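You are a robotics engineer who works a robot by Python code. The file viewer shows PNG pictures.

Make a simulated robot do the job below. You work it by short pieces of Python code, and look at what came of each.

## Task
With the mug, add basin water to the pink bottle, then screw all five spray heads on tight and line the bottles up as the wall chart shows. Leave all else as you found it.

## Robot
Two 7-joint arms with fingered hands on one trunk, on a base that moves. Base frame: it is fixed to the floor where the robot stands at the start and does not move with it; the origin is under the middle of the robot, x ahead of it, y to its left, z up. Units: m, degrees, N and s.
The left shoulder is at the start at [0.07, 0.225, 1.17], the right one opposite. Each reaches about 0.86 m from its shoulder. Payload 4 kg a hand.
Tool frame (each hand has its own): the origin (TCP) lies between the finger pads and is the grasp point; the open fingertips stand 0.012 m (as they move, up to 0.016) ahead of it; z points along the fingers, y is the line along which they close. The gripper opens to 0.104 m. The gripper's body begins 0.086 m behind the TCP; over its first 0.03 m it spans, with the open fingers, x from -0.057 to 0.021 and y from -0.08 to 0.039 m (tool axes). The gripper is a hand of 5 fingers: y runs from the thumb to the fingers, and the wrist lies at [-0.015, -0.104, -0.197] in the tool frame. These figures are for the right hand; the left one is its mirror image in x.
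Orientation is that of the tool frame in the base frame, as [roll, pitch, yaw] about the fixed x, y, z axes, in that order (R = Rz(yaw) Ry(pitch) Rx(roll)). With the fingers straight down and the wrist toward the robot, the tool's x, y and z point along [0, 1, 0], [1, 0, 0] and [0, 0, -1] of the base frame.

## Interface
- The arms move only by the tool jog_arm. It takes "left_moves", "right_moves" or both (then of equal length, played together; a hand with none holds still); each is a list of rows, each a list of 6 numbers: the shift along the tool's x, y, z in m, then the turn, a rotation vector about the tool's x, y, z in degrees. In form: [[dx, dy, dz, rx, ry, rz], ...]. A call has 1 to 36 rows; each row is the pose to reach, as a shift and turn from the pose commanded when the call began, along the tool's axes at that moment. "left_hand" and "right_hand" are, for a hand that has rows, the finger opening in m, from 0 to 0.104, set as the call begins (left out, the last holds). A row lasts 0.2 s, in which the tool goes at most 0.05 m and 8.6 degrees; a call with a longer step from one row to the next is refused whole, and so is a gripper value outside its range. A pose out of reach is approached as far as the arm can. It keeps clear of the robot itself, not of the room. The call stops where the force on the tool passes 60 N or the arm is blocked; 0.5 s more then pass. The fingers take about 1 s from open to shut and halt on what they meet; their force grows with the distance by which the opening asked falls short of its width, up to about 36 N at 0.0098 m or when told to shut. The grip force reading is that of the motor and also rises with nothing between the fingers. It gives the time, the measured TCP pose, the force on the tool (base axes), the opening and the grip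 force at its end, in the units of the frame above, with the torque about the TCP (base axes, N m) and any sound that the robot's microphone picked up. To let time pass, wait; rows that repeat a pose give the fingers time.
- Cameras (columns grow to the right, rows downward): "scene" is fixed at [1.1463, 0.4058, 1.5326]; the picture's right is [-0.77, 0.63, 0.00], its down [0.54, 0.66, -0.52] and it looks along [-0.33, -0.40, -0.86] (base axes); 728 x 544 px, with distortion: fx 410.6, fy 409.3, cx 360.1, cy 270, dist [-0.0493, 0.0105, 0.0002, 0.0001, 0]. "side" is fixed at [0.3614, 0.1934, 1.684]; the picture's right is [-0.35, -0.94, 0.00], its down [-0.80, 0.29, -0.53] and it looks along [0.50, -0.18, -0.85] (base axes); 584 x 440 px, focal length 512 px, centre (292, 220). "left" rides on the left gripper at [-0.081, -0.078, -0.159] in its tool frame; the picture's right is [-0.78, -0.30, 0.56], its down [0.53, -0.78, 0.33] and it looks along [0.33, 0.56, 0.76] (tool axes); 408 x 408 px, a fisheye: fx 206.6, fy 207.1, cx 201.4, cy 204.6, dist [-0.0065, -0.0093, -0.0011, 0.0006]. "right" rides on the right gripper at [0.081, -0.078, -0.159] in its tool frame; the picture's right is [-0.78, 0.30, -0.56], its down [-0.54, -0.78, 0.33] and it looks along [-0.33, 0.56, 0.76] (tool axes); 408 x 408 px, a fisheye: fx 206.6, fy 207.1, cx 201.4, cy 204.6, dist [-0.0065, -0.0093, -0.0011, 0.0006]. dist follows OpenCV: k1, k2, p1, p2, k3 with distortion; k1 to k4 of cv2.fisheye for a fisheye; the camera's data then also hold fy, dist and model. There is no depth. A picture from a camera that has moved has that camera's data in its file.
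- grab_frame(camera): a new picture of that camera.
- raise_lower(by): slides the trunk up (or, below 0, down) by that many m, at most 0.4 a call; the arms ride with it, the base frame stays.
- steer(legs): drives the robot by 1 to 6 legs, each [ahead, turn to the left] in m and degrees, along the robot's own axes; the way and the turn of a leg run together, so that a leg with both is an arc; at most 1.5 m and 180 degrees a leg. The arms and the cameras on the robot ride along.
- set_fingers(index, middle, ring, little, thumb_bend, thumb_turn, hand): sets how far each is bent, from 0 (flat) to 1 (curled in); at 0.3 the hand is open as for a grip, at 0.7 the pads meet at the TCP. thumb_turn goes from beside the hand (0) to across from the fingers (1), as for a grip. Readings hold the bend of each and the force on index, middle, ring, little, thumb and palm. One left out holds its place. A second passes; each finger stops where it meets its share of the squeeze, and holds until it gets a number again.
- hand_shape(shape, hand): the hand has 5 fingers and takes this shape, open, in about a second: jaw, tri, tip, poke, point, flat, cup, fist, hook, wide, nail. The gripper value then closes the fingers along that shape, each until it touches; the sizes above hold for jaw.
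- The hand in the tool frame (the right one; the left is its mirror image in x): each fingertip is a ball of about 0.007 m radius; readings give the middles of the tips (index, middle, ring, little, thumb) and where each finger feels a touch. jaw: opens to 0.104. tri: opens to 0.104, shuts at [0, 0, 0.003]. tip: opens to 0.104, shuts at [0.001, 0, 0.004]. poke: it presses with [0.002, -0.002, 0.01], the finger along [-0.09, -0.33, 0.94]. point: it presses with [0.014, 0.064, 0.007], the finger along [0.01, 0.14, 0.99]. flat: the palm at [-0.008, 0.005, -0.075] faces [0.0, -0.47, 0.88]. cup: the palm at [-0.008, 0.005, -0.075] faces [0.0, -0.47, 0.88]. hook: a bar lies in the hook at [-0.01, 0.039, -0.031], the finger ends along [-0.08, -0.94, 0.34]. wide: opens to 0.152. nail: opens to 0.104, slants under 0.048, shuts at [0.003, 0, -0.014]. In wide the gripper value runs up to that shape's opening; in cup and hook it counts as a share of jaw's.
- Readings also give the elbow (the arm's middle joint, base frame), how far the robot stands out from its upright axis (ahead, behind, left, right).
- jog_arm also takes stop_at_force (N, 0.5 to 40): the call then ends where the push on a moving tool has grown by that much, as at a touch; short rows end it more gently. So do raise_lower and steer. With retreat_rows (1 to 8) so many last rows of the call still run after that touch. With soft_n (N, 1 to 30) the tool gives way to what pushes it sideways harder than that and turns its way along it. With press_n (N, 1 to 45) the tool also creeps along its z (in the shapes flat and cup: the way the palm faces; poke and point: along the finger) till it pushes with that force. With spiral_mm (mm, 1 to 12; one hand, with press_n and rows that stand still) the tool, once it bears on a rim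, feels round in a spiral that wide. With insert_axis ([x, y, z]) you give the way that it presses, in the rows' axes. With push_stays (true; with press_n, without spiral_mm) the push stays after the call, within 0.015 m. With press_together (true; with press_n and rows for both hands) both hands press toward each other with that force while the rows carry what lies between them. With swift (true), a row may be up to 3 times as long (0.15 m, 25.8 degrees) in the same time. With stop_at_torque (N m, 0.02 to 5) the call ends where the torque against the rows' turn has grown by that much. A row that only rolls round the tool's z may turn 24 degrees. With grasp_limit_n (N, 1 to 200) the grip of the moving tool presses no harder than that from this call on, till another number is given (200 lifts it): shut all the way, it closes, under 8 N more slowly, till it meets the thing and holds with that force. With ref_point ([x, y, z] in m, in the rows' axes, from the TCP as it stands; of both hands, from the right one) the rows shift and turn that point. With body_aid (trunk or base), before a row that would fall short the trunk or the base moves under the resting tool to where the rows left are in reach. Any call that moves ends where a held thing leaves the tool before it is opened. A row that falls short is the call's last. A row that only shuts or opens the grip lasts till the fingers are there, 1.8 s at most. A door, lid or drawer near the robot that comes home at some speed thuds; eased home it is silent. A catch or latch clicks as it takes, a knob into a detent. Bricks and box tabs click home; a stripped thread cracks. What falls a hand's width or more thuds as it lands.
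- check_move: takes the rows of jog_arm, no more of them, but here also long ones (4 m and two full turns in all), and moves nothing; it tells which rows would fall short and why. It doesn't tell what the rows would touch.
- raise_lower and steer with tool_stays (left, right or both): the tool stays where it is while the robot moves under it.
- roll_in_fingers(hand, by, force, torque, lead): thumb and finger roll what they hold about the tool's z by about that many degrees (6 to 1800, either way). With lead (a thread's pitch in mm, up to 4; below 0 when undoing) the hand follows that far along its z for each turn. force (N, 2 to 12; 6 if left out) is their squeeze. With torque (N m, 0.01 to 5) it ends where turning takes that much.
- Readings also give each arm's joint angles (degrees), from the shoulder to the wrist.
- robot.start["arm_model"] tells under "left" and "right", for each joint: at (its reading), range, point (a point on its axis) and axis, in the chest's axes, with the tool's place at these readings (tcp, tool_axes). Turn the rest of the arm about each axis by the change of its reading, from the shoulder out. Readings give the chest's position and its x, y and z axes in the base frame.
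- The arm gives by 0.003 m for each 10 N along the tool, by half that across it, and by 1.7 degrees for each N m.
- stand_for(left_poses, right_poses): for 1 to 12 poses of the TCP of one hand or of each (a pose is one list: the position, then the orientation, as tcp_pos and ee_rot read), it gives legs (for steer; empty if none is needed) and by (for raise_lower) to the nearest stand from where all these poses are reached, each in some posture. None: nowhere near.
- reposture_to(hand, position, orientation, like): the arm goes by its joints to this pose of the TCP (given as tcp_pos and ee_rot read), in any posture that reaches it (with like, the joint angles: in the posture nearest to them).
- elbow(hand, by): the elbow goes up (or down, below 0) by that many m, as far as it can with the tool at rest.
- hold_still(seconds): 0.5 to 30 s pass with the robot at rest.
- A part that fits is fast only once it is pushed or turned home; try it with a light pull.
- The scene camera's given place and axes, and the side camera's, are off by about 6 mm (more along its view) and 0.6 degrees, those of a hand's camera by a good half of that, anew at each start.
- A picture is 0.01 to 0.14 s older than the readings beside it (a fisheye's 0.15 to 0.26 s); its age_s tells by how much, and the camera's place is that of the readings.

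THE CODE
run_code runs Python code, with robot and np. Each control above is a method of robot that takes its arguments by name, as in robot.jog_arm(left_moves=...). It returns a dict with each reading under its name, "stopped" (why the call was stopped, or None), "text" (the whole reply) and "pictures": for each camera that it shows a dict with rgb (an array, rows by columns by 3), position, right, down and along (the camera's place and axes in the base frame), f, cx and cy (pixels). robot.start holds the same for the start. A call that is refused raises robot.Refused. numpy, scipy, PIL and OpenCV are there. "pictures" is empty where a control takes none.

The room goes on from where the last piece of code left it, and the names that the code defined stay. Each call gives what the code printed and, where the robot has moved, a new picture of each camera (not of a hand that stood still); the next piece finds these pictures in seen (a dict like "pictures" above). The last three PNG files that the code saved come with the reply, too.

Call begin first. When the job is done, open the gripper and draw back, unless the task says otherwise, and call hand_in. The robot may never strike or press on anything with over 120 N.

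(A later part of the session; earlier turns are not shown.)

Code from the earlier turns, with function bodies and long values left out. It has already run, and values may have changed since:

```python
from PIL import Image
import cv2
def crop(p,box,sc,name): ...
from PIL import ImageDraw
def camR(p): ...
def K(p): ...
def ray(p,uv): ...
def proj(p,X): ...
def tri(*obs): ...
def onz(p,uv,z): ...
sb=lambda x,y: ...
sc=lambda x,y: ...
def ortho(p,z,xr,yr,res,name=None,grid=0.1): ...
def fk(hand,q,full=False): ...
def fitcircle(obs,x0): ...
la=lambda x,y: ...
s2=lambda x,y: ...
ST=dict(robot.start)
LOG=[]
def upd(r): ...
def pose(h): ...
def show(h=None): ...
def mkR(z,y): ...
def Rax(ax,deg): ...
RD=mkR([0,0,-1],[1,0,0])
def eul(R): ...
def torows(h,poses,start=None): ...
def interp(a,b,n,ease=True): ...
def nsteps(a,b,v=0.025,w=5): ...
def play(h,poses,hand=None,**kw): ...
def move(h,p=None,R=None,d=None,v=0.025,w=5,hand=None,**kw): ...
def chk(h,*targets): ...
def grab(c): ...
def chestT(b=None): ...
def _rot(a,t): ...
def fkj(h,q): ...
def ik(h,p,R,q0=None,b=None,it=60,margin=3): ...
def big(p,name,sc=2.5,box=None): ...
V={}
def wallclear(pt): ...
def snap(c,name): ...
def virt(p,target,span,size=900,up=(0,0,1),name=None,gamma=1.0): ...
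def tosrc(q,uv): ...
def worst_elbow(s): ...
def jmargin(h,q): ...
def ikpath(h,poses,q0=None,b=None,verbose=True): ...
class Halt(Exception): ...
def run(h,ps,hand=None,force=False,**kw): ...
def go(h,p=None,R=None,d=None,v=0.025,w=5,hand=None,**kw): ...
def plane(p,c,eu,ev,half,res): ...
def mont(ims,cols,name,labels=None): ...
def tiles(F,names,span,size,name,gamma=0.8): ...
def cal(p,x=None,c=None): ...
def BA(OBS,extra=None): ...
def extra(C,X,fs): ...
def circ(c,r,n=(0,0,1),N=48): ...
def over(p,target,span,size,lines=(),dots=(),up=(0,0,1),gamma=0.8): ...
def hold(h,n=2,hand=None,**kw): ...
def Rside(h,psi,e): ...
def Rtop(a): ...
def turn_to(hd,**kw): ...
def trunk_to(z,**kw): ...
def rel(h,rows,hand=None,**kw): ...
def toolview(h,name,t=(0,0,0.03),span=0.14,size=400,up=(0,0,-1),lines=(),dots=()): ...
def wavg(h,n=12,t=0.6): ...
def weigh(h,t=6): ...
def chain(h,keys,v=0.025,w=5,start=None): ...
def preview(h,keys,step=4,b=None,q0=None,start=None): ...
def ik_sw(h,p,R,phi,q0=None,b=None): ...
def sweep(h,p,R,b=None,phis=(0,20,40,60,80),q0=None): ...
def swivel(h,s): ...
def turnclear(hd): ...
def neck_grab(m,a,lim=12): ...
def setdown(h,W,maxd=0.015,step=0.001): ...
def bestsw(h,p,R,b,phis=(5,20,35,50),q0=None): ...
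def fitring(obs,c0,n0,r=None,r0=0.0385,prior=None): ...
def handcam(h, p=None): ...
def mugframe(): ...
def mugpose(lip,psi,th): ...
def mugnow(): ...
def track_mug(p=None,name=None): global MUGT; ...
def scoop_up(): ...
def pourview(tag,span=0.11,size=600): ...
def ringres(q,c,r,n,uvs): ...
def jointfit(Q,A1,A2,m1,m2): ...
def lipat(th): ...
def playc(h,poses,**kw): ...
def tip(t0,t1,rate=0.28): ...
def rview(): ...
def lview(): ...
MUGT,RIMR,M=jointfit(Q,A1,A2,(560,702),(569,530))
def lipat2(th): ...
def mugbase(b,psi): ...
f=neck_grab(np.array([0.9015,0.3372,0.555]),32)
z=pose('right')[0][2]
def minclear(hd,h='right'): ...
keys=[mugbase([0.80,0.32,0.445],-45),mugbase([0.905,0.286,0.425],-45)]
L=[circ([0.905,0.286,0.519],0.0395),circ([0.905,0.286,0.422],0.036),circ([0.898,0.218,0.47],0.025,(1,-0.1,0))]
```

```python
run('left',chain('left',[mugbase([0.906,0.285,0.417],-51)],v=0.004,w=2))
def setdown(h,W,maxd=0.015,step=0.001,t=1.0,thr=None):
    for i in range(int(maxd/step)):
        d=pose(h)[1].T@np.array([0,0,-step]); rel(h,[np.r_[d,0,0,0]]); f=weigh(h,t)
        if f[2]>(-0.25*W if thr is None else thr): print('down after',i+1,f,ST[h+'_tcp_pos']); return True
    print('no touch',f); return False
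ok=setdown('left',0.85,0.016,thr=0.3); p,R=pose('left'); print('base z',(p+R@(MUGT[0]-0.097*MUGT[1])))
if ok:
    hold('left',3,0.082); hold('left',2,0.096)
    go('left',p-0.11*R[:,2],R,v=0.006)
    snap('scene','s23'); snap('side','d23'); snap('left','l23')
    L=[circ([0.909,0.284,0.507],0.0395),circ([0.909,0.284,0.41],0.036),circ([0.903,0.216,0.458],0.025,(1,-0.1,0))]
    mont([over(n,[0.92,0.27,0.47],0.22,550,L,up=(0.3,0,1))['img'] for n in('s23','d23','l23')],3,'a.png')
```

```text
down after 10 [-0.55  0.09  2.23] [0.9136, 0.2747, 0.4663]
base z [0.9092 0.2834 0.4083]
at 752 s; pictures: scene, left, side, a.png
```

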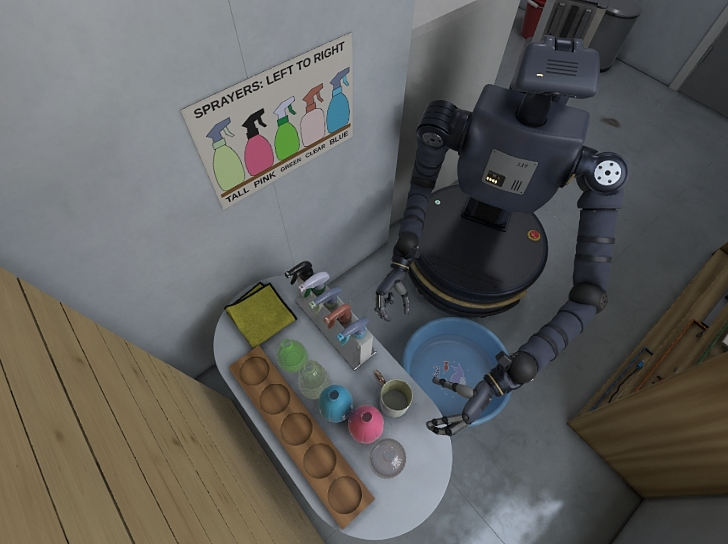

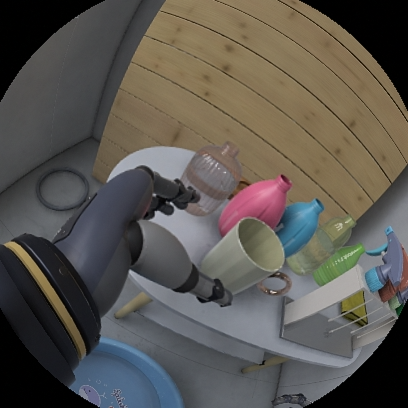

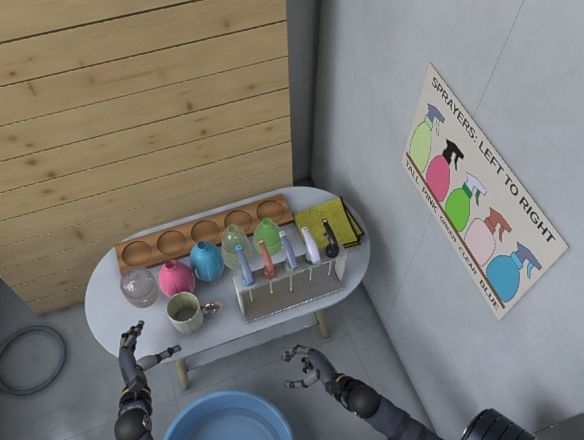

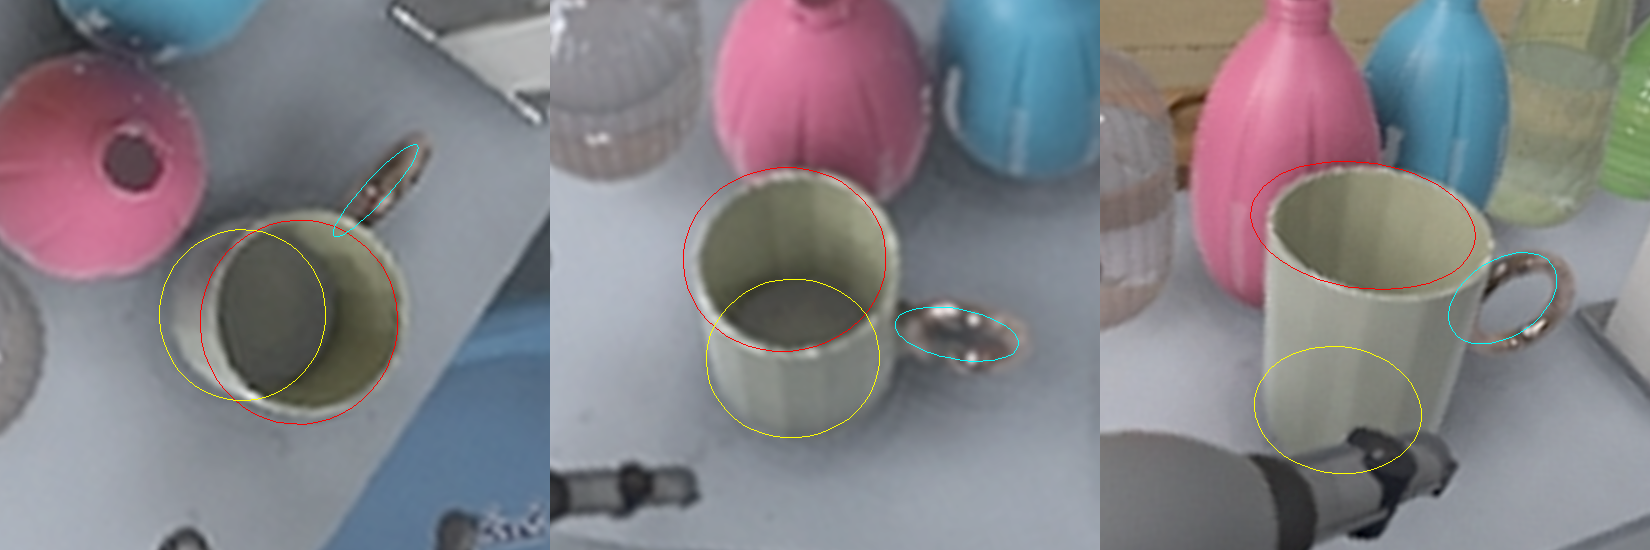

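```python
keys=[([0.76,0.26,0.58],Rside('left',-50,25)),([0.78,0.16,0.60],Rside('left',-45,20))]
preview('left',keys); run('left',chain('left',keys,v=0.015),hand=0.104); snap('left','h1')
go('left',[0.86,0.22,0.66],Rside('left',-62,15),v=0.015); snap('left','h2'); show('left')
mont([over(n,[0.9,0.0,0.58],0.36,(900,700),gamma=0.7)['img'] for n in('h1','h2','r17','v1r')],2,'a.png')
mont([over(n,[0.9,0.0,0.62],0.34,(900,500),up=(1,0,0.5),gamma=0.7)['img'] for n in('S','D','r4','r5')],2,'b.png')
```

```text
[0.839 0.34  0.519] err 0.0000 [ 46.  20. -41.  74.  54. -31.  61.] el [0.334 0.427 0.542] wr [0.641 0.418 0.588] worst 0.166 jm 42
[0.77  0.271 0.572] err 0.0000 [ 38.  21. -37. 101.  32. -48.  83.] el [0.3   0.419 0.511] wr [0.572 0.346 0.642] worst 0.140 jm 42
[0.773 0.197 0.593] err 0.0000 [ 35.  10. -38. 106.  15. -54.  93.] el [0.322 0.362 0.488] wr [0.567 0.263 0.652] worst 0.168 jm 33
[0.78 0.16 0.6 ] err 0.0000 [ 34.   4. -40. 106.   6. -56.  97.] el [0.335 0.326 0.481] wr [0.571 0.221 0.653] worst 0.192 jm 26
left pos [0.8599, 0.2211, 0.6585] rot [179.8, 74.9, 118.0] F [-1.1, 0.6, 0.0] M [0.03, 0.0, 0.01] w 0.098 gf 0.0 
   q [62.2, 15.9, -53.0, 76.7, 63.1, -30.6, 73.6] elbow [0.3888, 0.429, 0.6068] ff [0.0, 0.0, 0.1, 0.1, 0.0, 0.0]
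t 757.6 base [0.196, -0.0031, 26.4] chest [0.1993, 0.0008, 0.7477] out [0.764, 0.27, 0.38, 0.309] stopped None
at 758 s; pictures: scene, left, side, a.png, b.png
```

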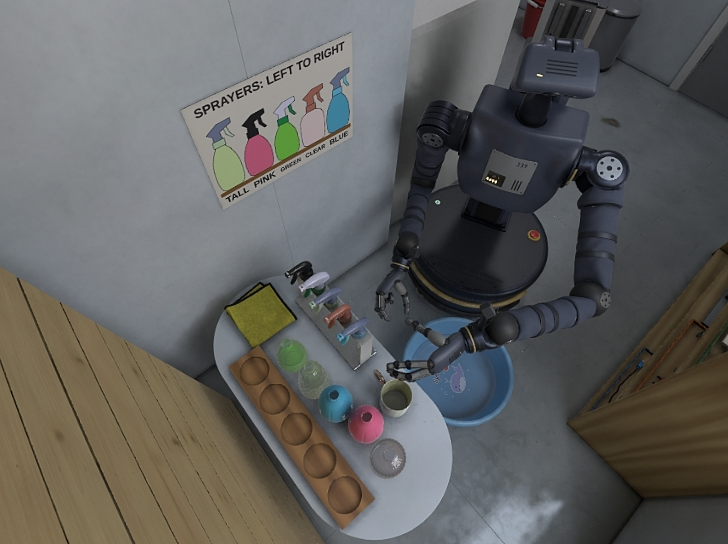

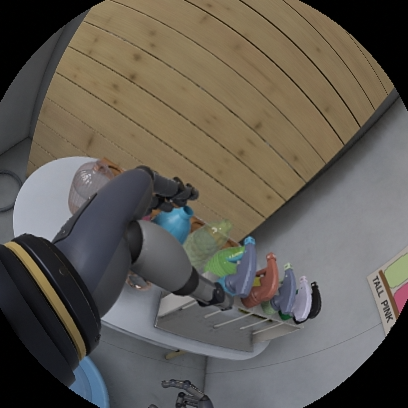

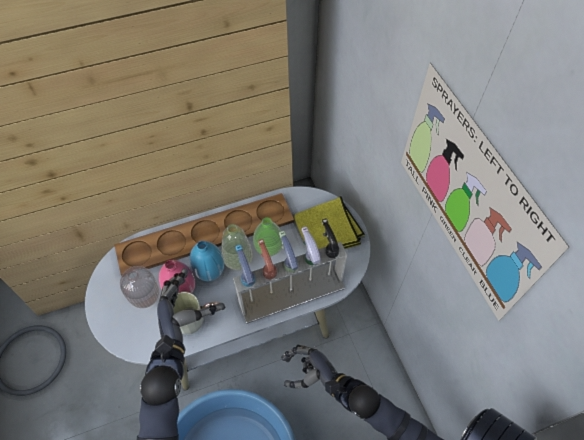

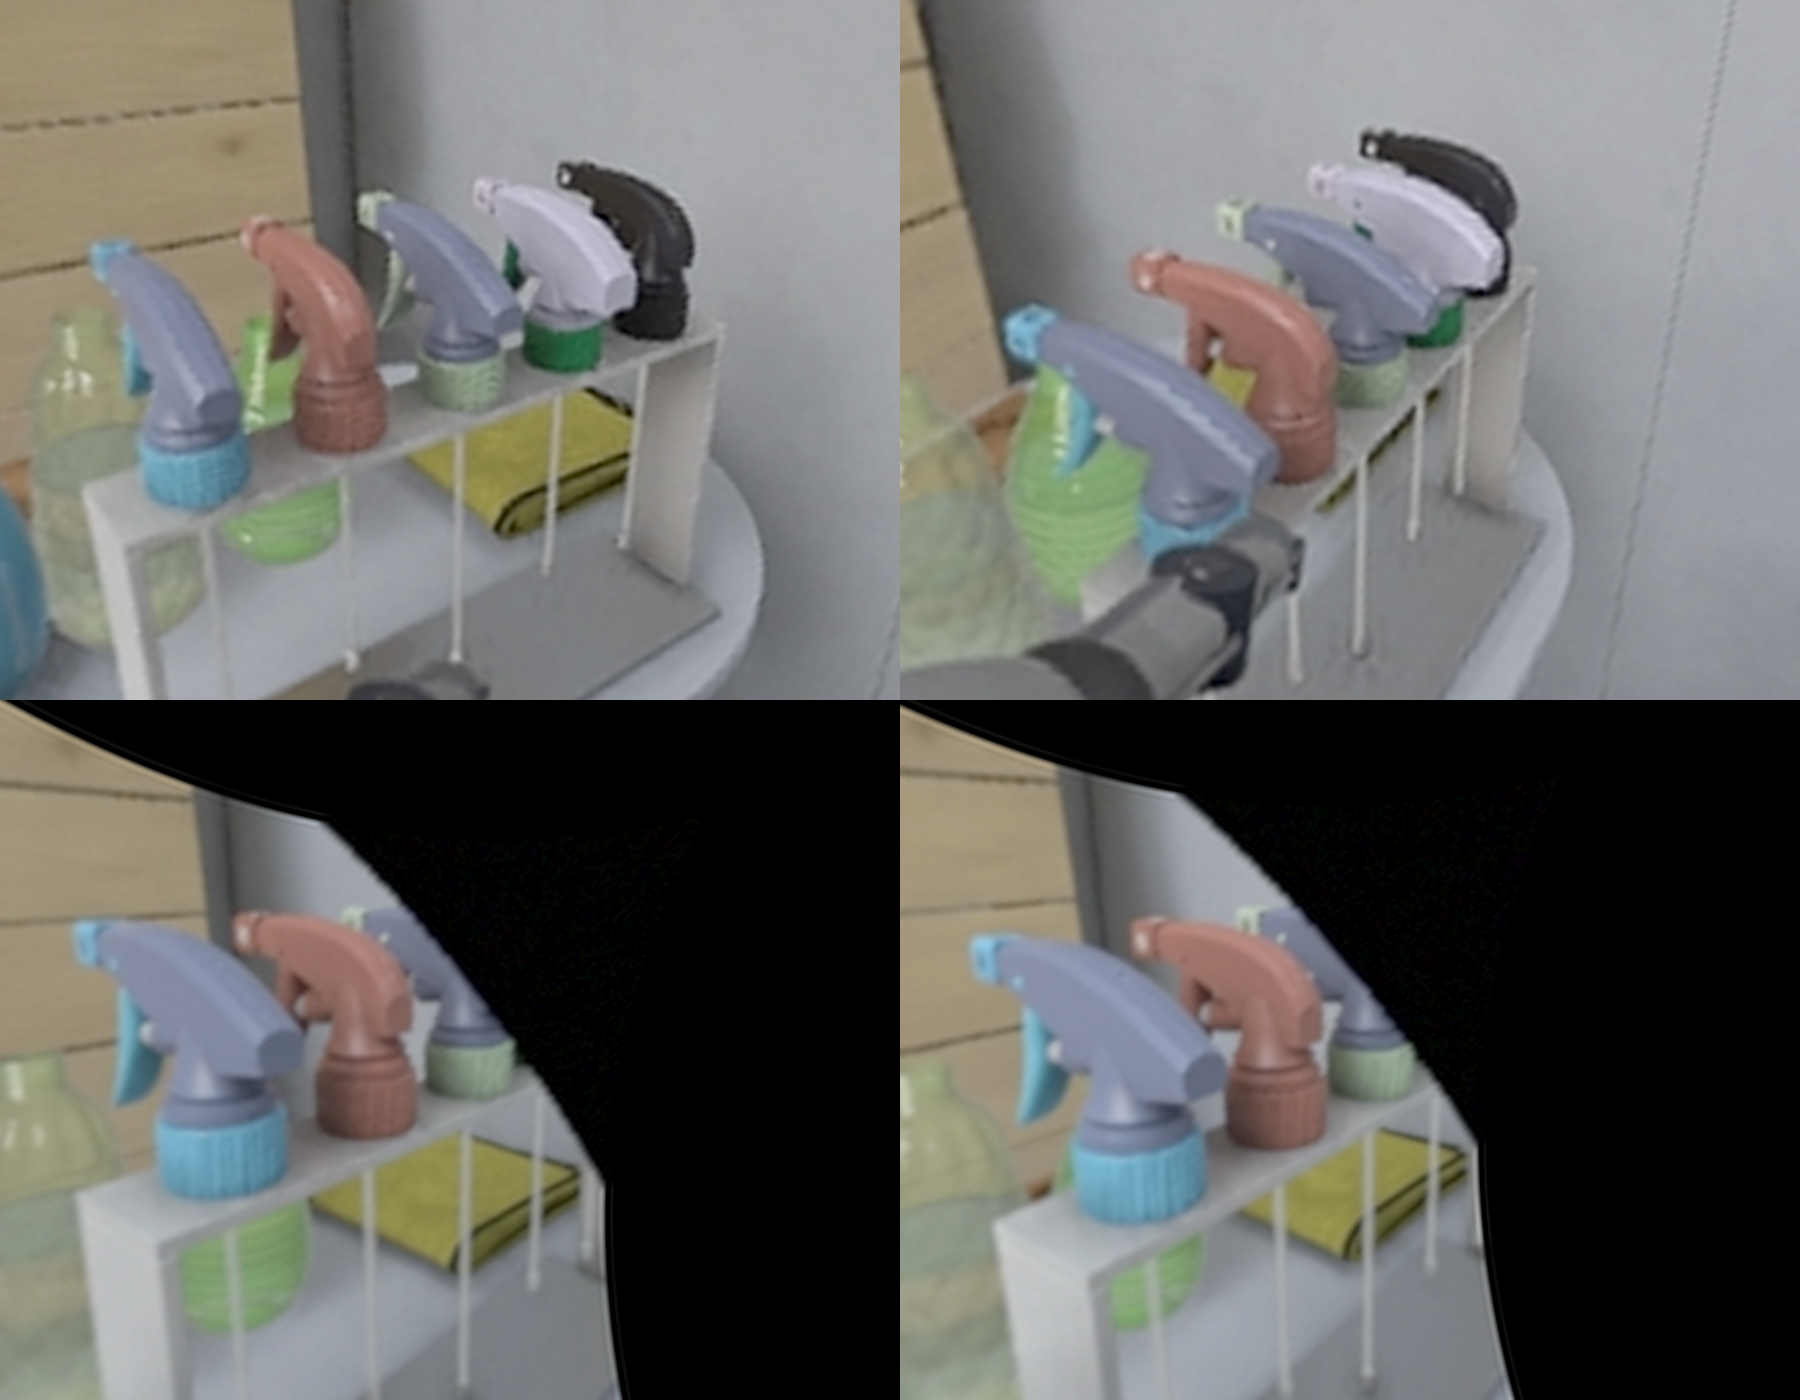

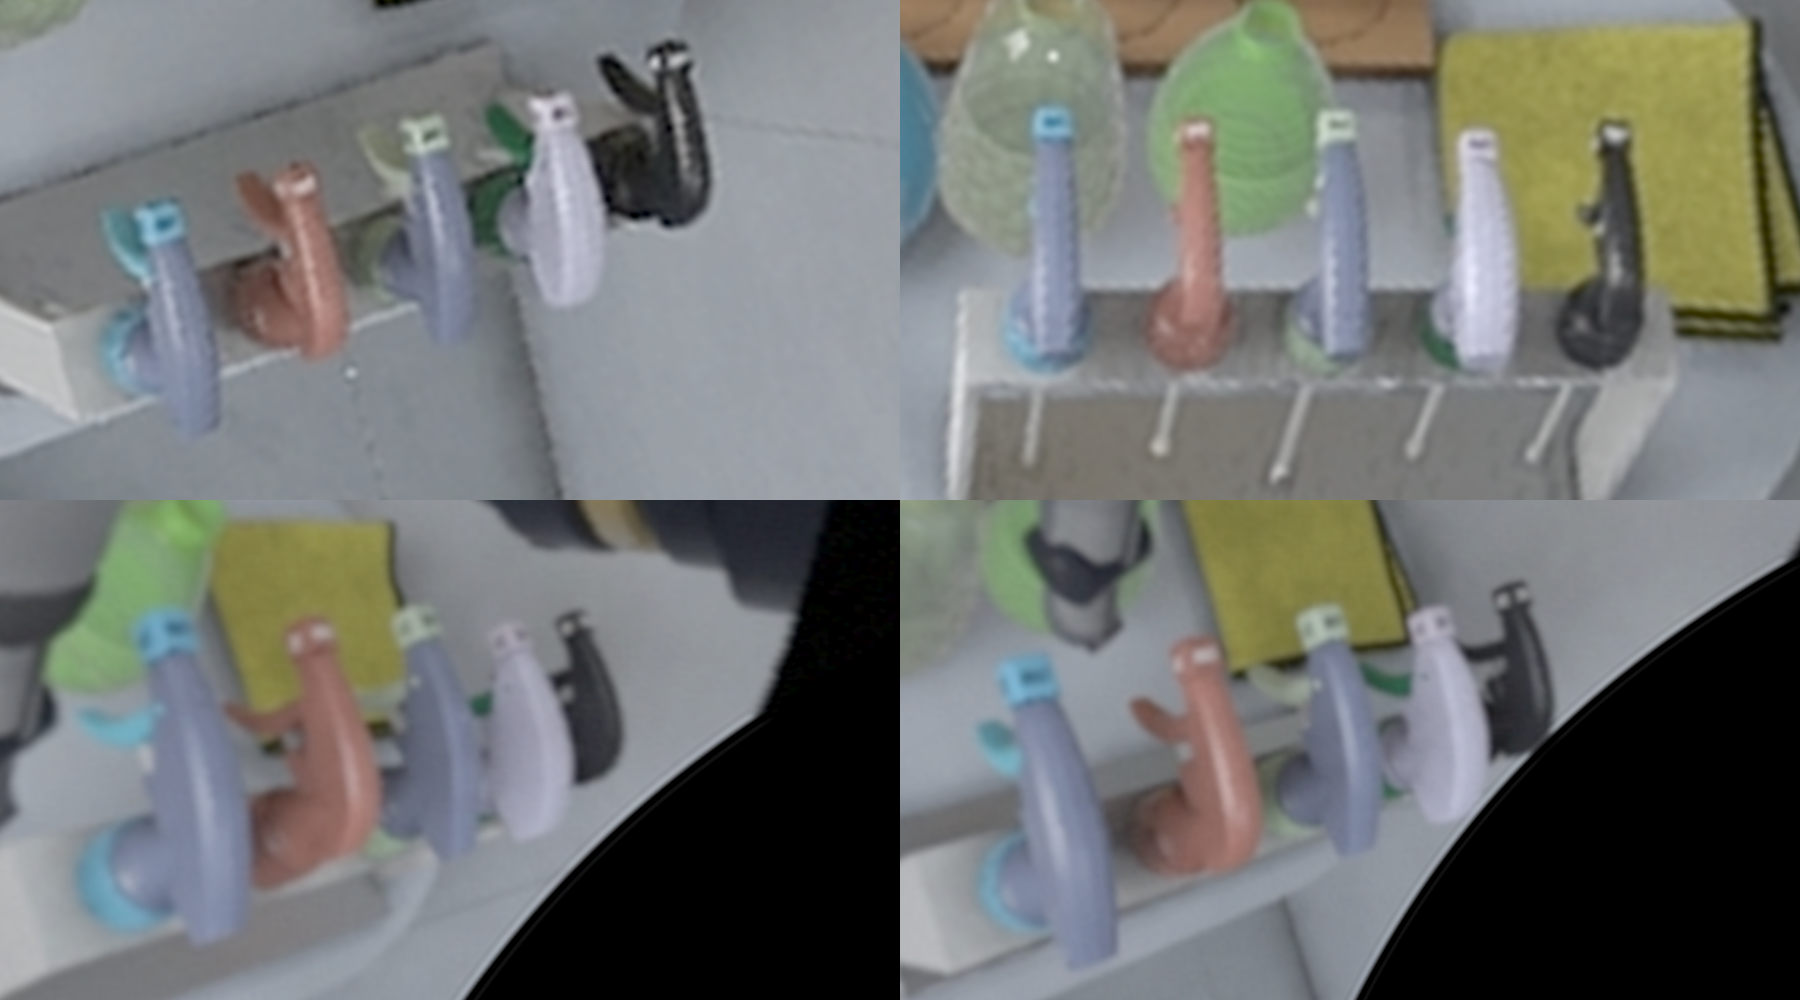

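```python
def elev(n,y,x0=0.91,z0=0.595,half=(0.06,0.05),res=0.00025,gamma=0.7):
    im=plane(cal(V[n]),[x0,y,z0],[-1,0,0],[0,0,-1],half,res); im=Image.fromarray((255*(im/255.)**gamma).astype(np.uint8)); d=ImageDraw.Draw(im)
    for x in np.arange(0.85,0.975,0.01):
        u=(x0+half[0]-x)/res; d.line([(u,0),(u,8)],fill=(255,0,0)); d.text((u-8,10),'%.2f'%x,fill=(255,0,0))
        for z in np.arange(0.55,0.65,0.01): v=(z0+half[1]-z)/res; d.point([(u,v),(u+1,v),(u,v+1),(u+1,v+1)],fill=(255,0,0))
    for z in np.arange(0.55,0.65,0.01): v=(z0+half[1]-z)/res; d.text((0,v-5),'%.2f'%z,fill=(255,0,0))
    return np.array(im)
HY=[0.1118-0.0543*i for i in range(5)]
mont([elev('l2',HY[0]),elev('l11',HY[0]),elev('v1r',HY[0]),elev('h2',HY[1]),elev('v1r',HY[1]),elev('h2',HY[2]),elev('h2',HY[3]),elev('h1',HY[4]),elev('S',HY[4])],3,'a.png')
L=[]
for y in HY: L+=[circ([0.889,y,0.558],0.016),circ([0.889,y,0.574],0.016),np.array([[0.889,y,0.43],[0.889,y,0.64]])]
mont([over(n,[0.89,0.0,0.53],0.34,(900,700),L,gamma=0.7)['img'] for n in('h1','r11','r22','D')],2,'b.png')
```

```text
at 758 s; pictures: a.png, b.png
```

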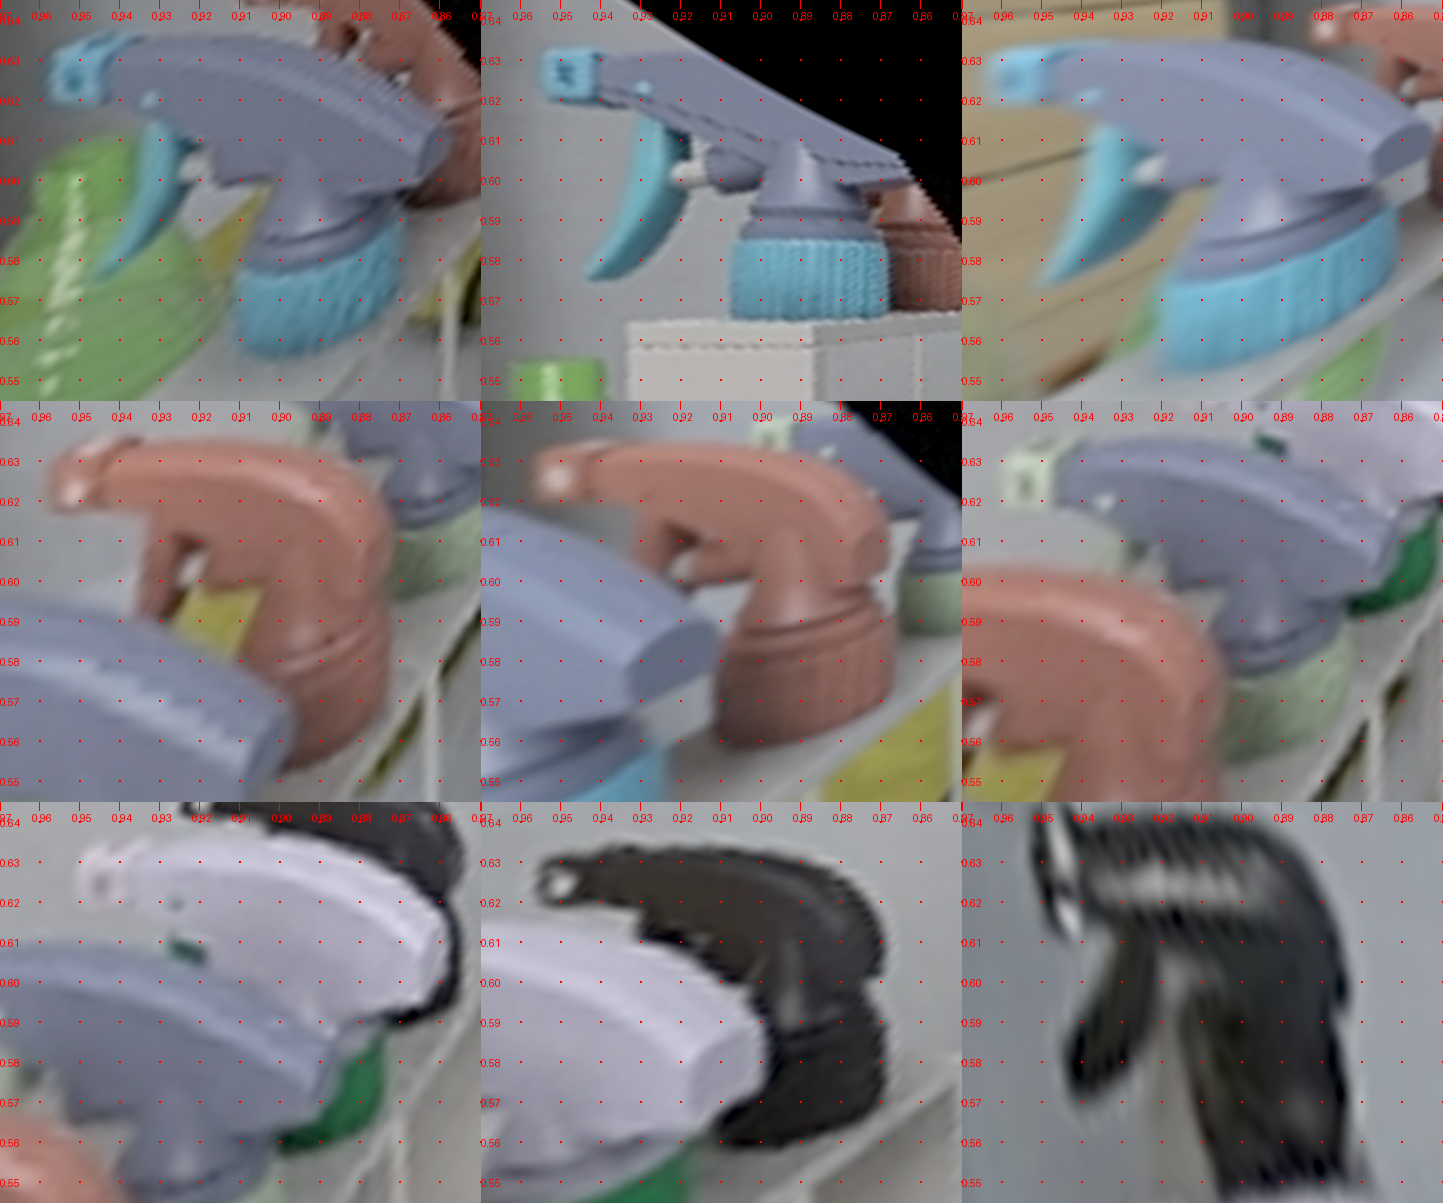

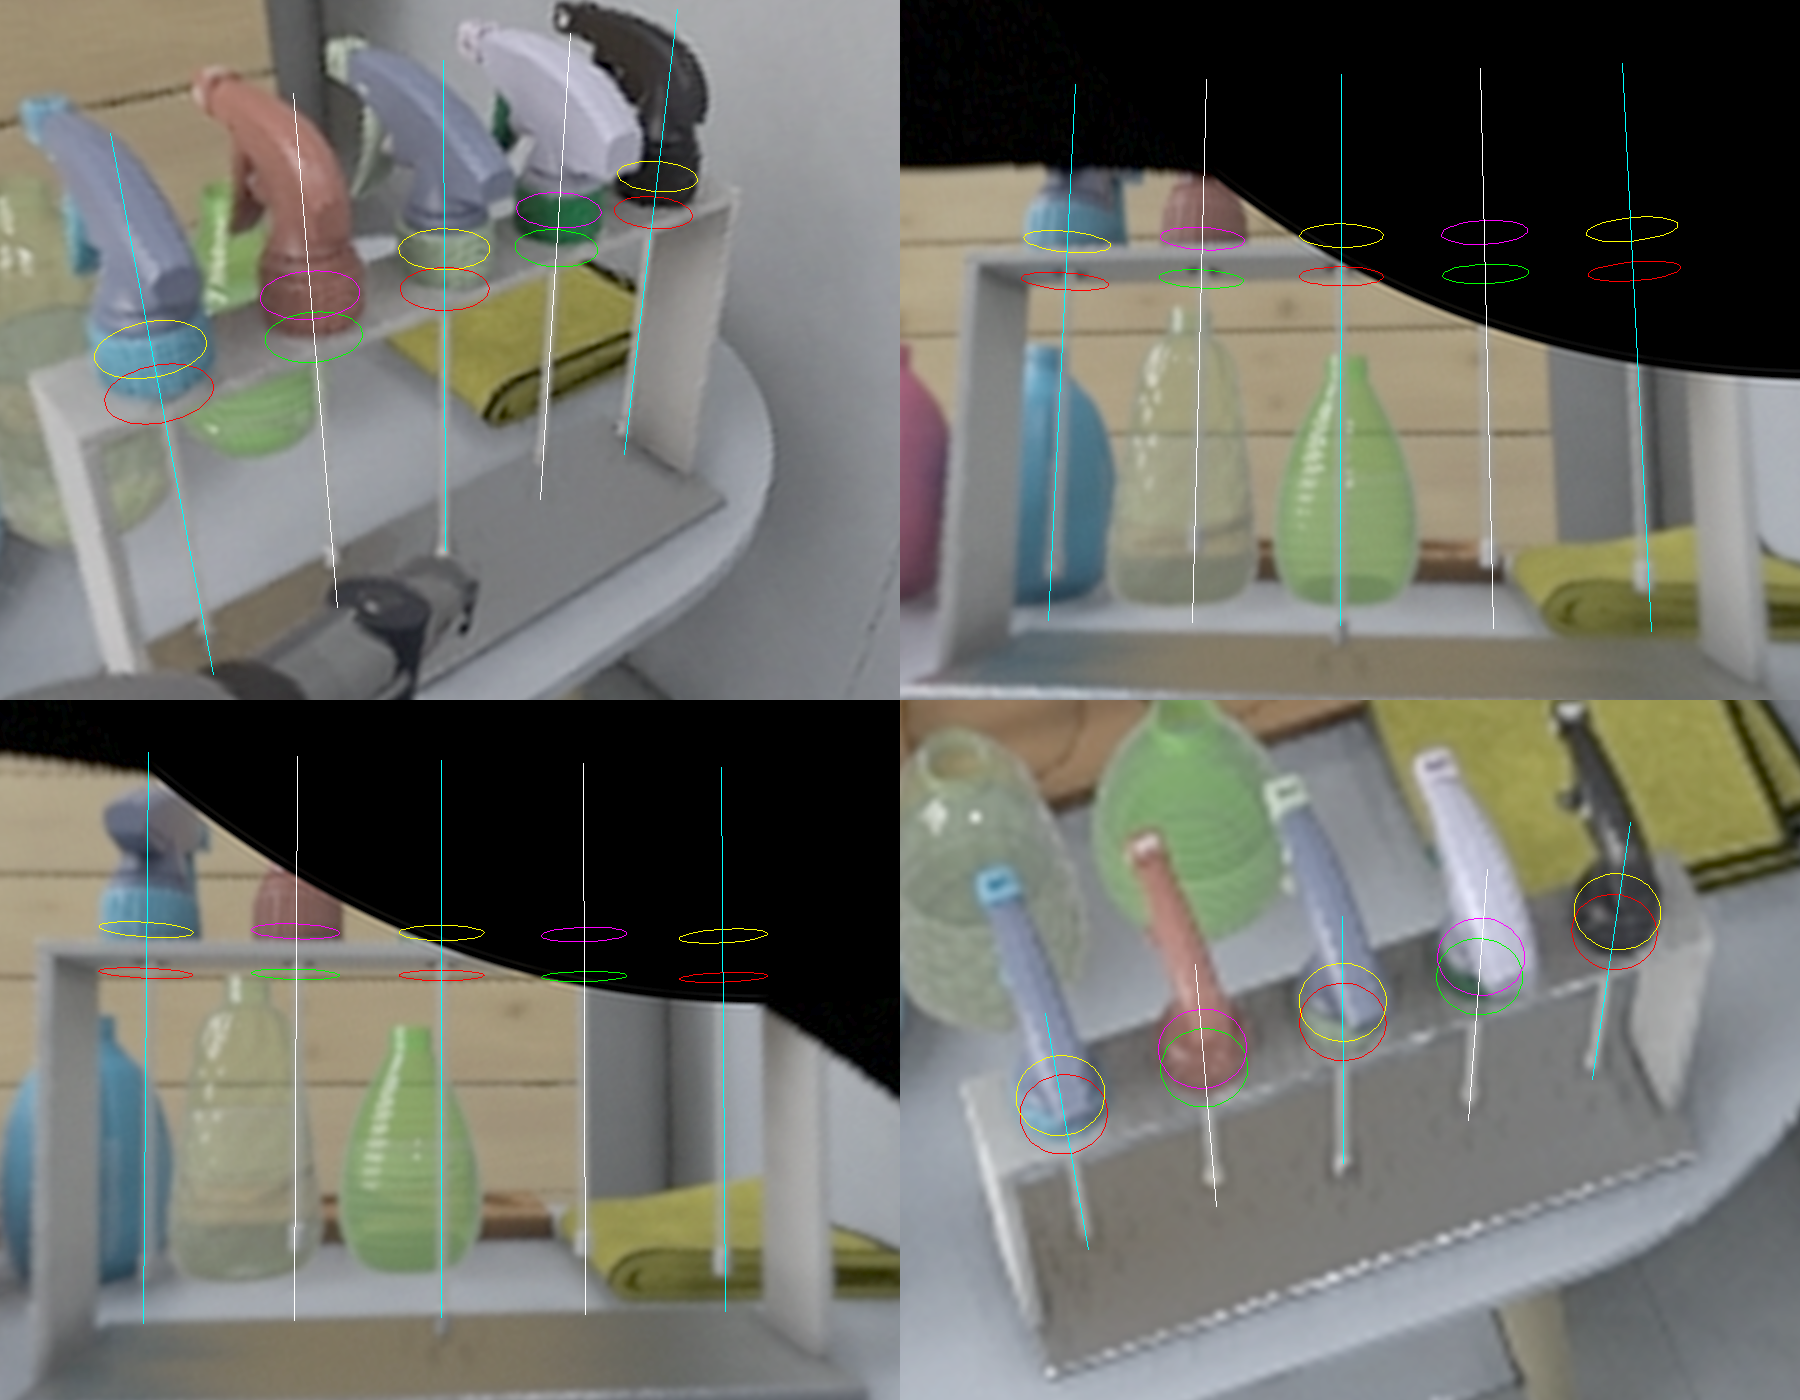

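```python
def chestpose(h,rel_xyz,psi,e):
    C=chestT(); hd=np.degrees(np.arctan2(C[1,0],C[0,0])); return C[:3,:3]@np.array(rel_xyz,float)+C[:3,3],Rside(h,psi+hd,e)
keys=[([0.76,0.26,0.60],Rside('left',-45,30)),chestpose('left',[0.46,0.13,-0.33],-55,35)]
preview('left',keys); run('left',chain('left',keys)); 
for i in range(3):
    s=ik('left',*pose('left')); print(swivel('left',s),np.round(s['q']))
    if swivel('left',s)<30: break
    upd(robot.elbow(hand='left',by=-0.03))
trunk_to(0.90); turnclear(90); show()
# reach for the board slots from the shifted base
SL=[np.array([1.1443+0.0004*i,0.3658-0.0984*i]) for i in range(5)]
for b in((0.243,-0.035,80,0.82),):
  for i in(0,1,2,4):
    for ty,tx in((0,0),(0,20),(10,20),(15,25)):
        R=Rax('x',tx)@Rax('y',-ty)@RD; s=ik('right',[*SL[i],0.62],R,[80,70,-80,50,60,-50,30],b)
        print(i,ty,tx,'d %.3f'%np.linalg.norm(s['wrist']-s['sh']),'err %.4f'%s['err'],np.round(s['q']))
```

```text
[0.845 0.227 0.65 ] err 0.0000 [ 60.  18. -53.  82.  54. -34.  82.] el [0.378 0.437 0.601] wr [0.657 0.339 0.695] worst 0.180 jm 41
[0.76 0.26 0.6 ] err 0.0000 [ 50.  27. -50. 108.  25. -57. 104.] el [0.316 0.461 0.564] wr [0.56  0.312 0.686] worst 0.142 jm 36
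[0.7   0.278 0.547] err 0.0000 [ 38.  34. -50. 119.  15. -58. 111.] el [0.252 0.47  0.535] wr [0.498 0.312 0.637] worst 0.126 jm 25
[0.615 0.303 0.471] err 0.0000 [ 19.  44. -48. 128.  -2. -56. 121.] el [0.151 0.47  0.517] wr [0.413 0.311 0.568] worst 0.114 jm 16
[0.555 0.32  0.418] err 0.0000 [  4.  49. -45. 130. -17. -52. 130.] el [0.083 0.461 0.521] wr [0.355 0.311 0.518] worst 0.112 jm 14
[0.555 0.32  0.418] err 0.0000 [  4.  49. -45. 130. -17. -52. 130.] el [0.083 0.461 0.521] wr [0.355 0.311 0.518] worst 0.112 jm 14
58.191185382544916 [  2.  48. -44. 130. -17. -52. 129.]
48.7064702192276 [ -5.  42. -34. 130. -13. -49. 117.]
37.238321210462054 [-12.  33. -25. 130.  -8. -47. 104.]
left elbow [-0.12  -0.003  0.593] min clear 0.374
left wrist [-0.009  0.276  0.671] min clear 0.314
left tcp [0.072 0.459 0.569] min clear 0.184
left cam [0.048 0.348 0.729] min clear 0.280
right elbow [ 0.454 -0.011  0.581] min clear 0.109
right wrist [0.405 0.294 0.615] min clear 0.267
right tcp [0.354 0.49  0.519] min clear 0.170
right cam [0.362 0.374 0.676] min clear 0.286
left pos [0.5529, 0.319, 0.5692] rot [-179.7, 54.9, 151.4] F [-0.9, -0.4, -0.3] M [0.0, -0.03, 0.01] w 0.098 gf 0.0 
   q [-17.1, 17.8, -13.3, 129.6, 1.0, -46.4, 80.4] elbow [0.0538, 0.2859, 0.5928] ff [0.0, 0.0, 0.0, 0.1, 0.0, 0.0]
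right pos [0.7067, 0.0798, 0.5191] rot [179.7, -56.7, 72.3] F [0.3, 0.8, -0.4] M [0.0, -0.02, -0.03] w 0.0461 gf 0.1 
   q [-17.3, 5.6, -7.7, 118.0, -5.9, -36.3, 78.1] elbow [0.3044, -0.2335, 0.5797] ff [0.0, 0.0, 0.0, 0.0, 0.0, 0.1]
t 766.6 base [0.196, -0.0031, 26.4] chest [0.1995, 0.0009, 0.9005] out [0.529, 0.27, 0.387, 0.309] stopped None
0 0 0 d 0.641 err 0.0711 [ 89.  48. -87.   5.  65. -56.  40.]
0 0 20 d 0.633 err 0.0001 [ 81.  65. -74.  25.  67. -51.  52.]
0 10 20 d 0.609 err 0.0002 [ 77.  72. -78.  44.  52. -48.  75.]
0 15 25 d 0.594 err 0.0000 [ 73.  75. -78.  52.  43. -45.  91.]
1 0 0 d 0.619 err 0.0001 [ 83.  73. -79.  37.  58. -66.  49.]
1 0 20 d 0.595 err 0.0000 [ 75.  86. -77.  51.  73. -50.  59.]
1 10 20 d 0.568 err 0.0000 [ 73.  89. -80.  63.  55. -46.  80.]
1 15 25 d 0.553 err 0.0001 [ 70.  92. -82.  68.  45. -41.  96.]
2 0 0 d 0.586 err 0.0000 [ 79.  91. -80.  55.  63. -64.  51.]
2 0 20 d 0.572 err 0.0001 [ 74. 100. -83.  61.  82. -44.  55.]
2 10 20 d 0.542 err 0.0000 [ 72. 104. -86.  72.  61. -39.  78.]
2 15 25 d 0.528 err 0.0000 [ 71. 106. -89.  76.  48. -33.  95.]
4 0 0 d 0.566 err 0.0001 [ 77. 114. -88.  63.  78. -52.  37.]
4 0 20 d 0.574 err 0.0000 [ 83. 119. -94.  60. 103. -41.  25.]
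4 10 20 d 0.542 err 0.0000 [ 77. 124. -97.  72.  88. -26.  45.]
4 15 25 d 0.531 err 0.0000 [  72.  125. -101.   75.   81.  -14.   61.]
at 767 s; pictures: scene, right, left, side
```

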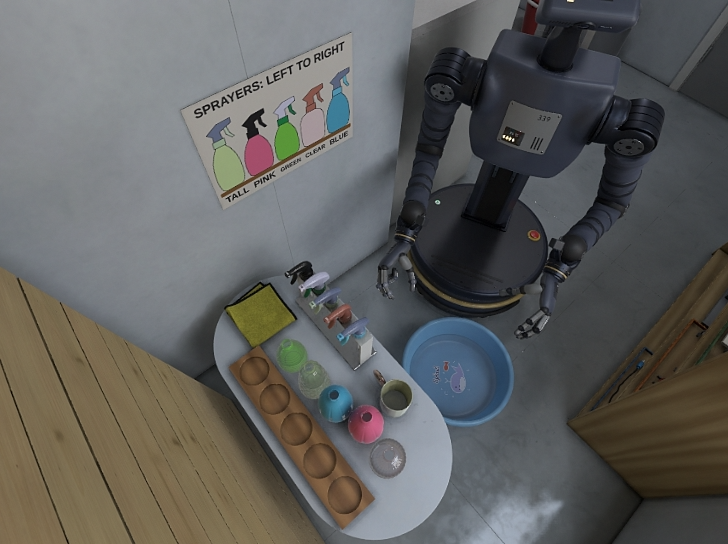

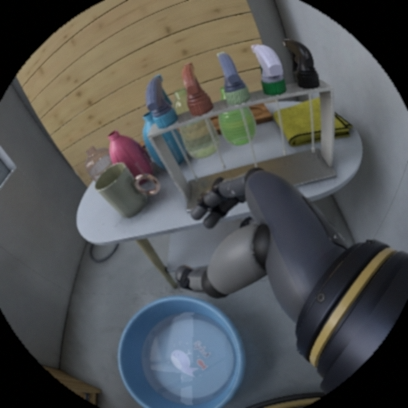

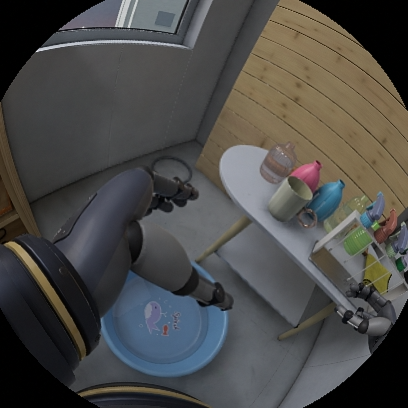

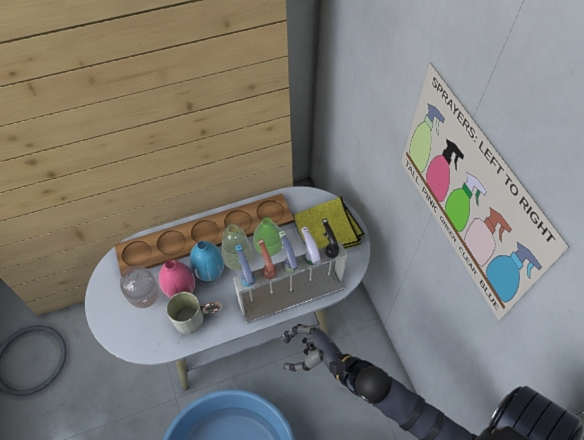

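```python
snap('right','r24')
upd(robot.elbow(hand='left',by=-0.012))
turnclear(137)
turn_to(137); show()
```

```text
left elbow [ 0.018 -0.213  0.586] min clear 0.187
left wrist [-0.145  0.037  0.671] min clear 0.314
left tcp [-0.224  0.22   0.57 ] min clear 0.183
left cam [-0.159  0.127  0.729] min clear 0.280
right elbow [0.38  0.181 0.582] min clear 0.110
right wrist [0.123 0.353 0.616] min clear 0.267
right tcp [-0.055  0.449  0.52 ] min clear 0.144
right cam [0.035 0.376 0.677] min clear 0.251
left pos [-0.2254, 0.2171, 0.5708] rot [-179.9, 55.0, -98.0] F [-0.5, 0.0, -0.5] M [0.02, -0.01, 0.01] w 0.098 gf 0.1 
   q [-18.6, 10.4, -8.8, 129.7, 5.4, -46.8, 69.4] elbow [0.0162, -0.2135, 0.5888] ff [0.0, 0.0, 0.0, 0.1, 0.0, 0.0]
right pos [-0.0551, 0.4479, 0.5214] rot [179.7, -56.8, -176.9] F [-0.4, 0.8, 0.2] M [-0.01, -0.02, 0.0] w 0.0461 gf 0.0 
   q [-17.3, 5.5, -7.7, 118.1, -5.9, -36.4, 78.0] elbow [0.3781, 0.1796, 0.5824] ff [0.0, 0.1, 0.0, 0.1, 0.1, 0.1]
t 772.2 base [0.2, -0.0005, 136.8] chest [0.1984, 0.0009, 0.9013] out [0.529, 0.27, 0.34, 0.308] stopped None
at 772 s; pictures: scene, right, left, side
```

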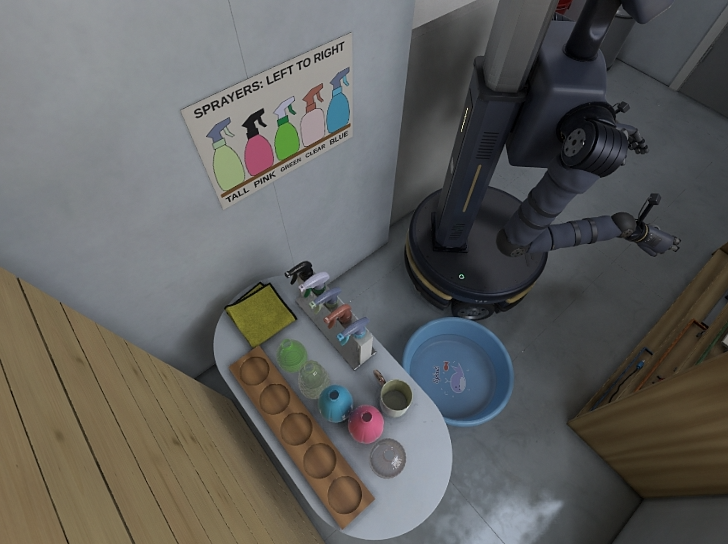

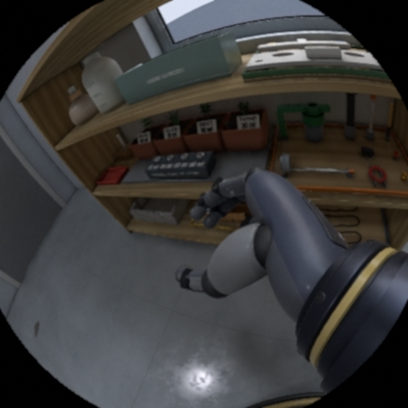

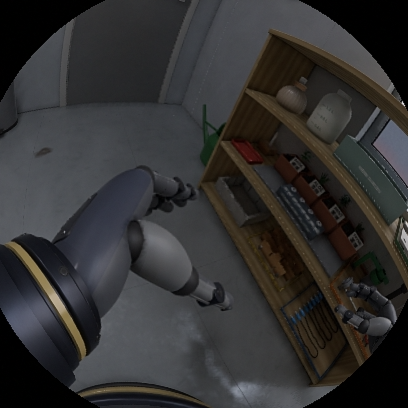

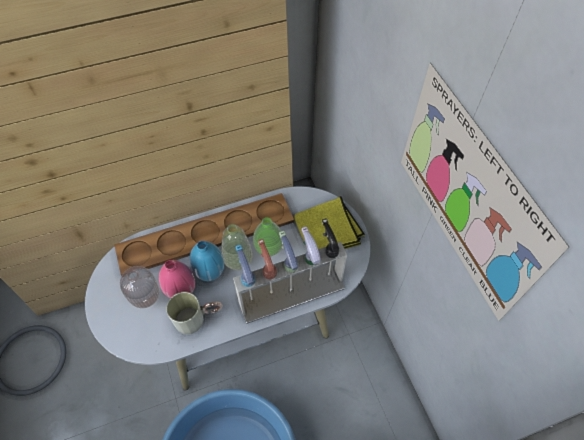

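```python
r=upd(robot.steer(legs=[[-0.056,0]])); print(r['stopped'],ST['chest position'])
c=np.array(ST['chest position'][:2]); print('basin',np.linalg.norm(c-[0.592,0.298])-0.463,'corner',np.linalg.norm(c-[0.367,-0.315])-0.27)
print(minclear(58))
if not r['stopped'] and minclear(58)>0.1: turn_to(58)
show()
```

```text
stopped in leg 1: the robot was blocked (base on something outside, right, 0.12 m up); the commanded pose is now the measured one [0.2319, -0.0315, 0.9009]
basin 0.02510066584670828 corner 0.044044996775939704
0.14647434321868222
left pos [-0.1922, 0.1865, 0.5706] rot [-179.9, 55.0, -98.0] F [-0.2, 0.2, -0.2] M [0.01, 0.02, 0.01] w 0.098 gf 0.0 
   q [-18.6, 10.4, -8.8, 129.7, 5.4, -46.8, 69.4] elbow [0.0509, -0.2469, 0.5897] ff [0.0, 0.0, 0.0, 0.0, 0.1, 0.0]
right pos [-0.023, 0.416, 0.5216] rot [179.7, -56.8, -176.9] F [0.4, 0.3, -0.5] M [-0.01, -0.04, -0.01] w 0.0461 gf 0.1 
   q [-17.3, 5.5, -7.7, 118.1, -5.9, -36.4, 78.0] elbow [0.412, 0.1507, 0.5804] ff [0.0, 0.0, 0.0, 0.0, 0.0, 0.0]
t 776.7 base [0.235, -0.0323, 137.0] chest [0.2319, -0.0315, 0.9009] out [0.529, 0.27, 0.34, 0.309] stopped stopped in leg 1: the robot was blocked (base on something outside, right, 0.12 m up); the commanded pose is now the measured one
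at 777 s; pictures: scene, right, left, side
```

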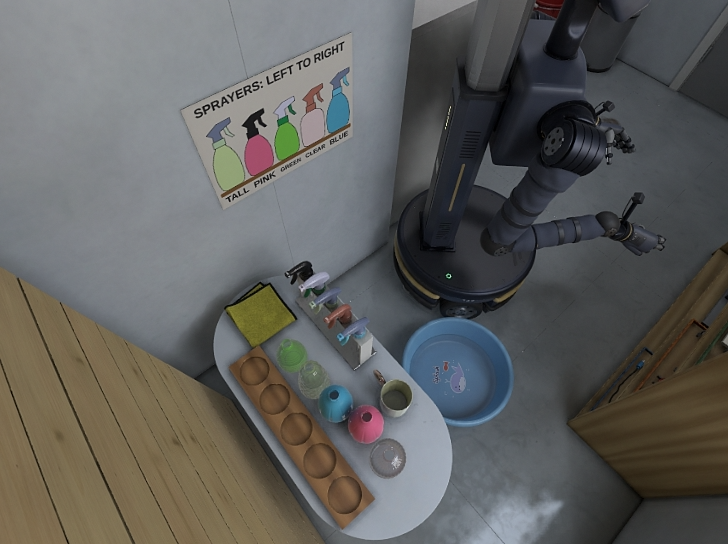

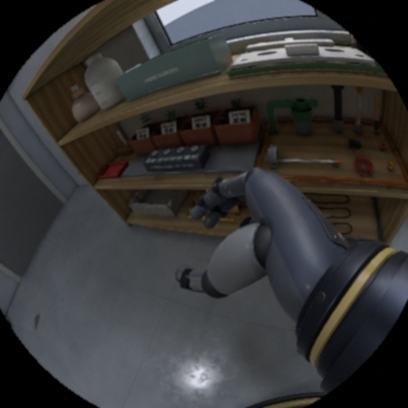

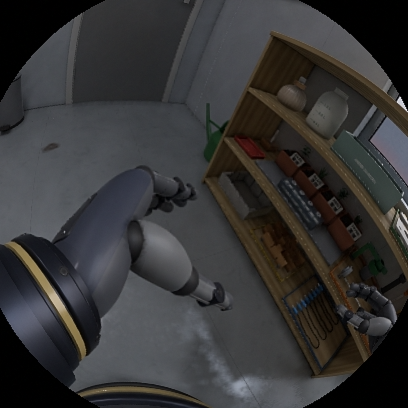

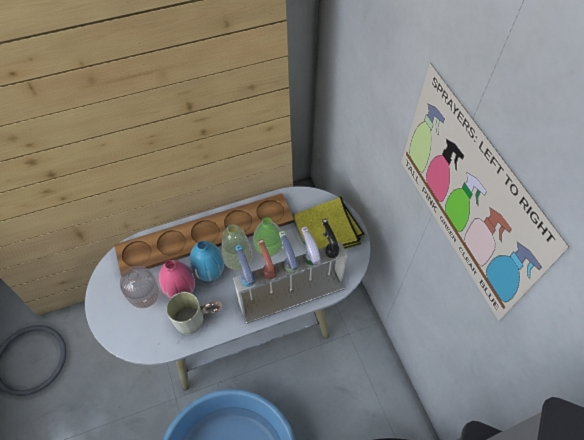

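```python
snap('scene','s25'); snap('side','d25'); print(LOG[-3]['text'][-600:])
def orth(n,z,c,half,res): return plane(cal(V[n]),[c[0],c[1],z],[0,-1,0],[-1,0,0],half,res)
A=orth('S',0.135,(0.5,0.22),(0.33,0.33),0.001); B=orth('s25',0.135,(0.5,0.22),(0.33,0.33),0.001)
D=np.stack([A[...,2],B[...,2],B[...,2]],-1)
g=lambda x:(255*(x/255.)**0.6).astype(np.uint8)
mont([g(A),g(B),g(D)],3,'a.png')
a=orth('S',0.01,(0.61,0.31),(0.08,0.08),0.0005)[...,0].astype(np.float32); b=orth('s25',0.01,(0.61,0.31),(0.08,0.08),0.0005)[...,0].astype(np.float32)
W=np.eye(2,3,dtype=np.float32); cc,W=cv2.findTransformECC(a,b,W,cv2.MOTION_EUCLIDEAN); print(cc,W, 'centre shift mm',(W@[160,160,1]-[160,160])*0.5)
```

```text
43], [-0.0251, -0.0074, -0.0561], [-0.0352, -0.0088, -0.0615], [-0.0002, -0.0311, 0.0027]]
right_joint angles: [-17.3, 5.5, -7.7, 118.1, -5.9, -36.4, 78.0]
right_elbow: [0.412, 0.1507, 0.5804]
trunk travel left (down, up): [-0.396, 0.544]
robot x, y, heading: [0.235, -0.0323, 137.0]
stands out: [0.529, 0.27, 0.34, 0.309]
chest position: [0.2319, -0.0315, 0.9009]
chest axes: [[-0.7313, 0.6821, -0.0002], [-0.6821, -0.7313, 0.0], [-0.0002, 0.0001, 1.0]]
stops so far: 4
stopped in leg 1: the robot was blocked (base on something outside, right, 0.12 m up); the commanded pose is now the measured one
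0.9148978595289649 [[ 1.     -0.0004  0.3913]
 [ 0.0004  1.     -0.9587]] centre shift mm [ 0.1627 -0.4464]
at 777 s; pictures: a.png
```

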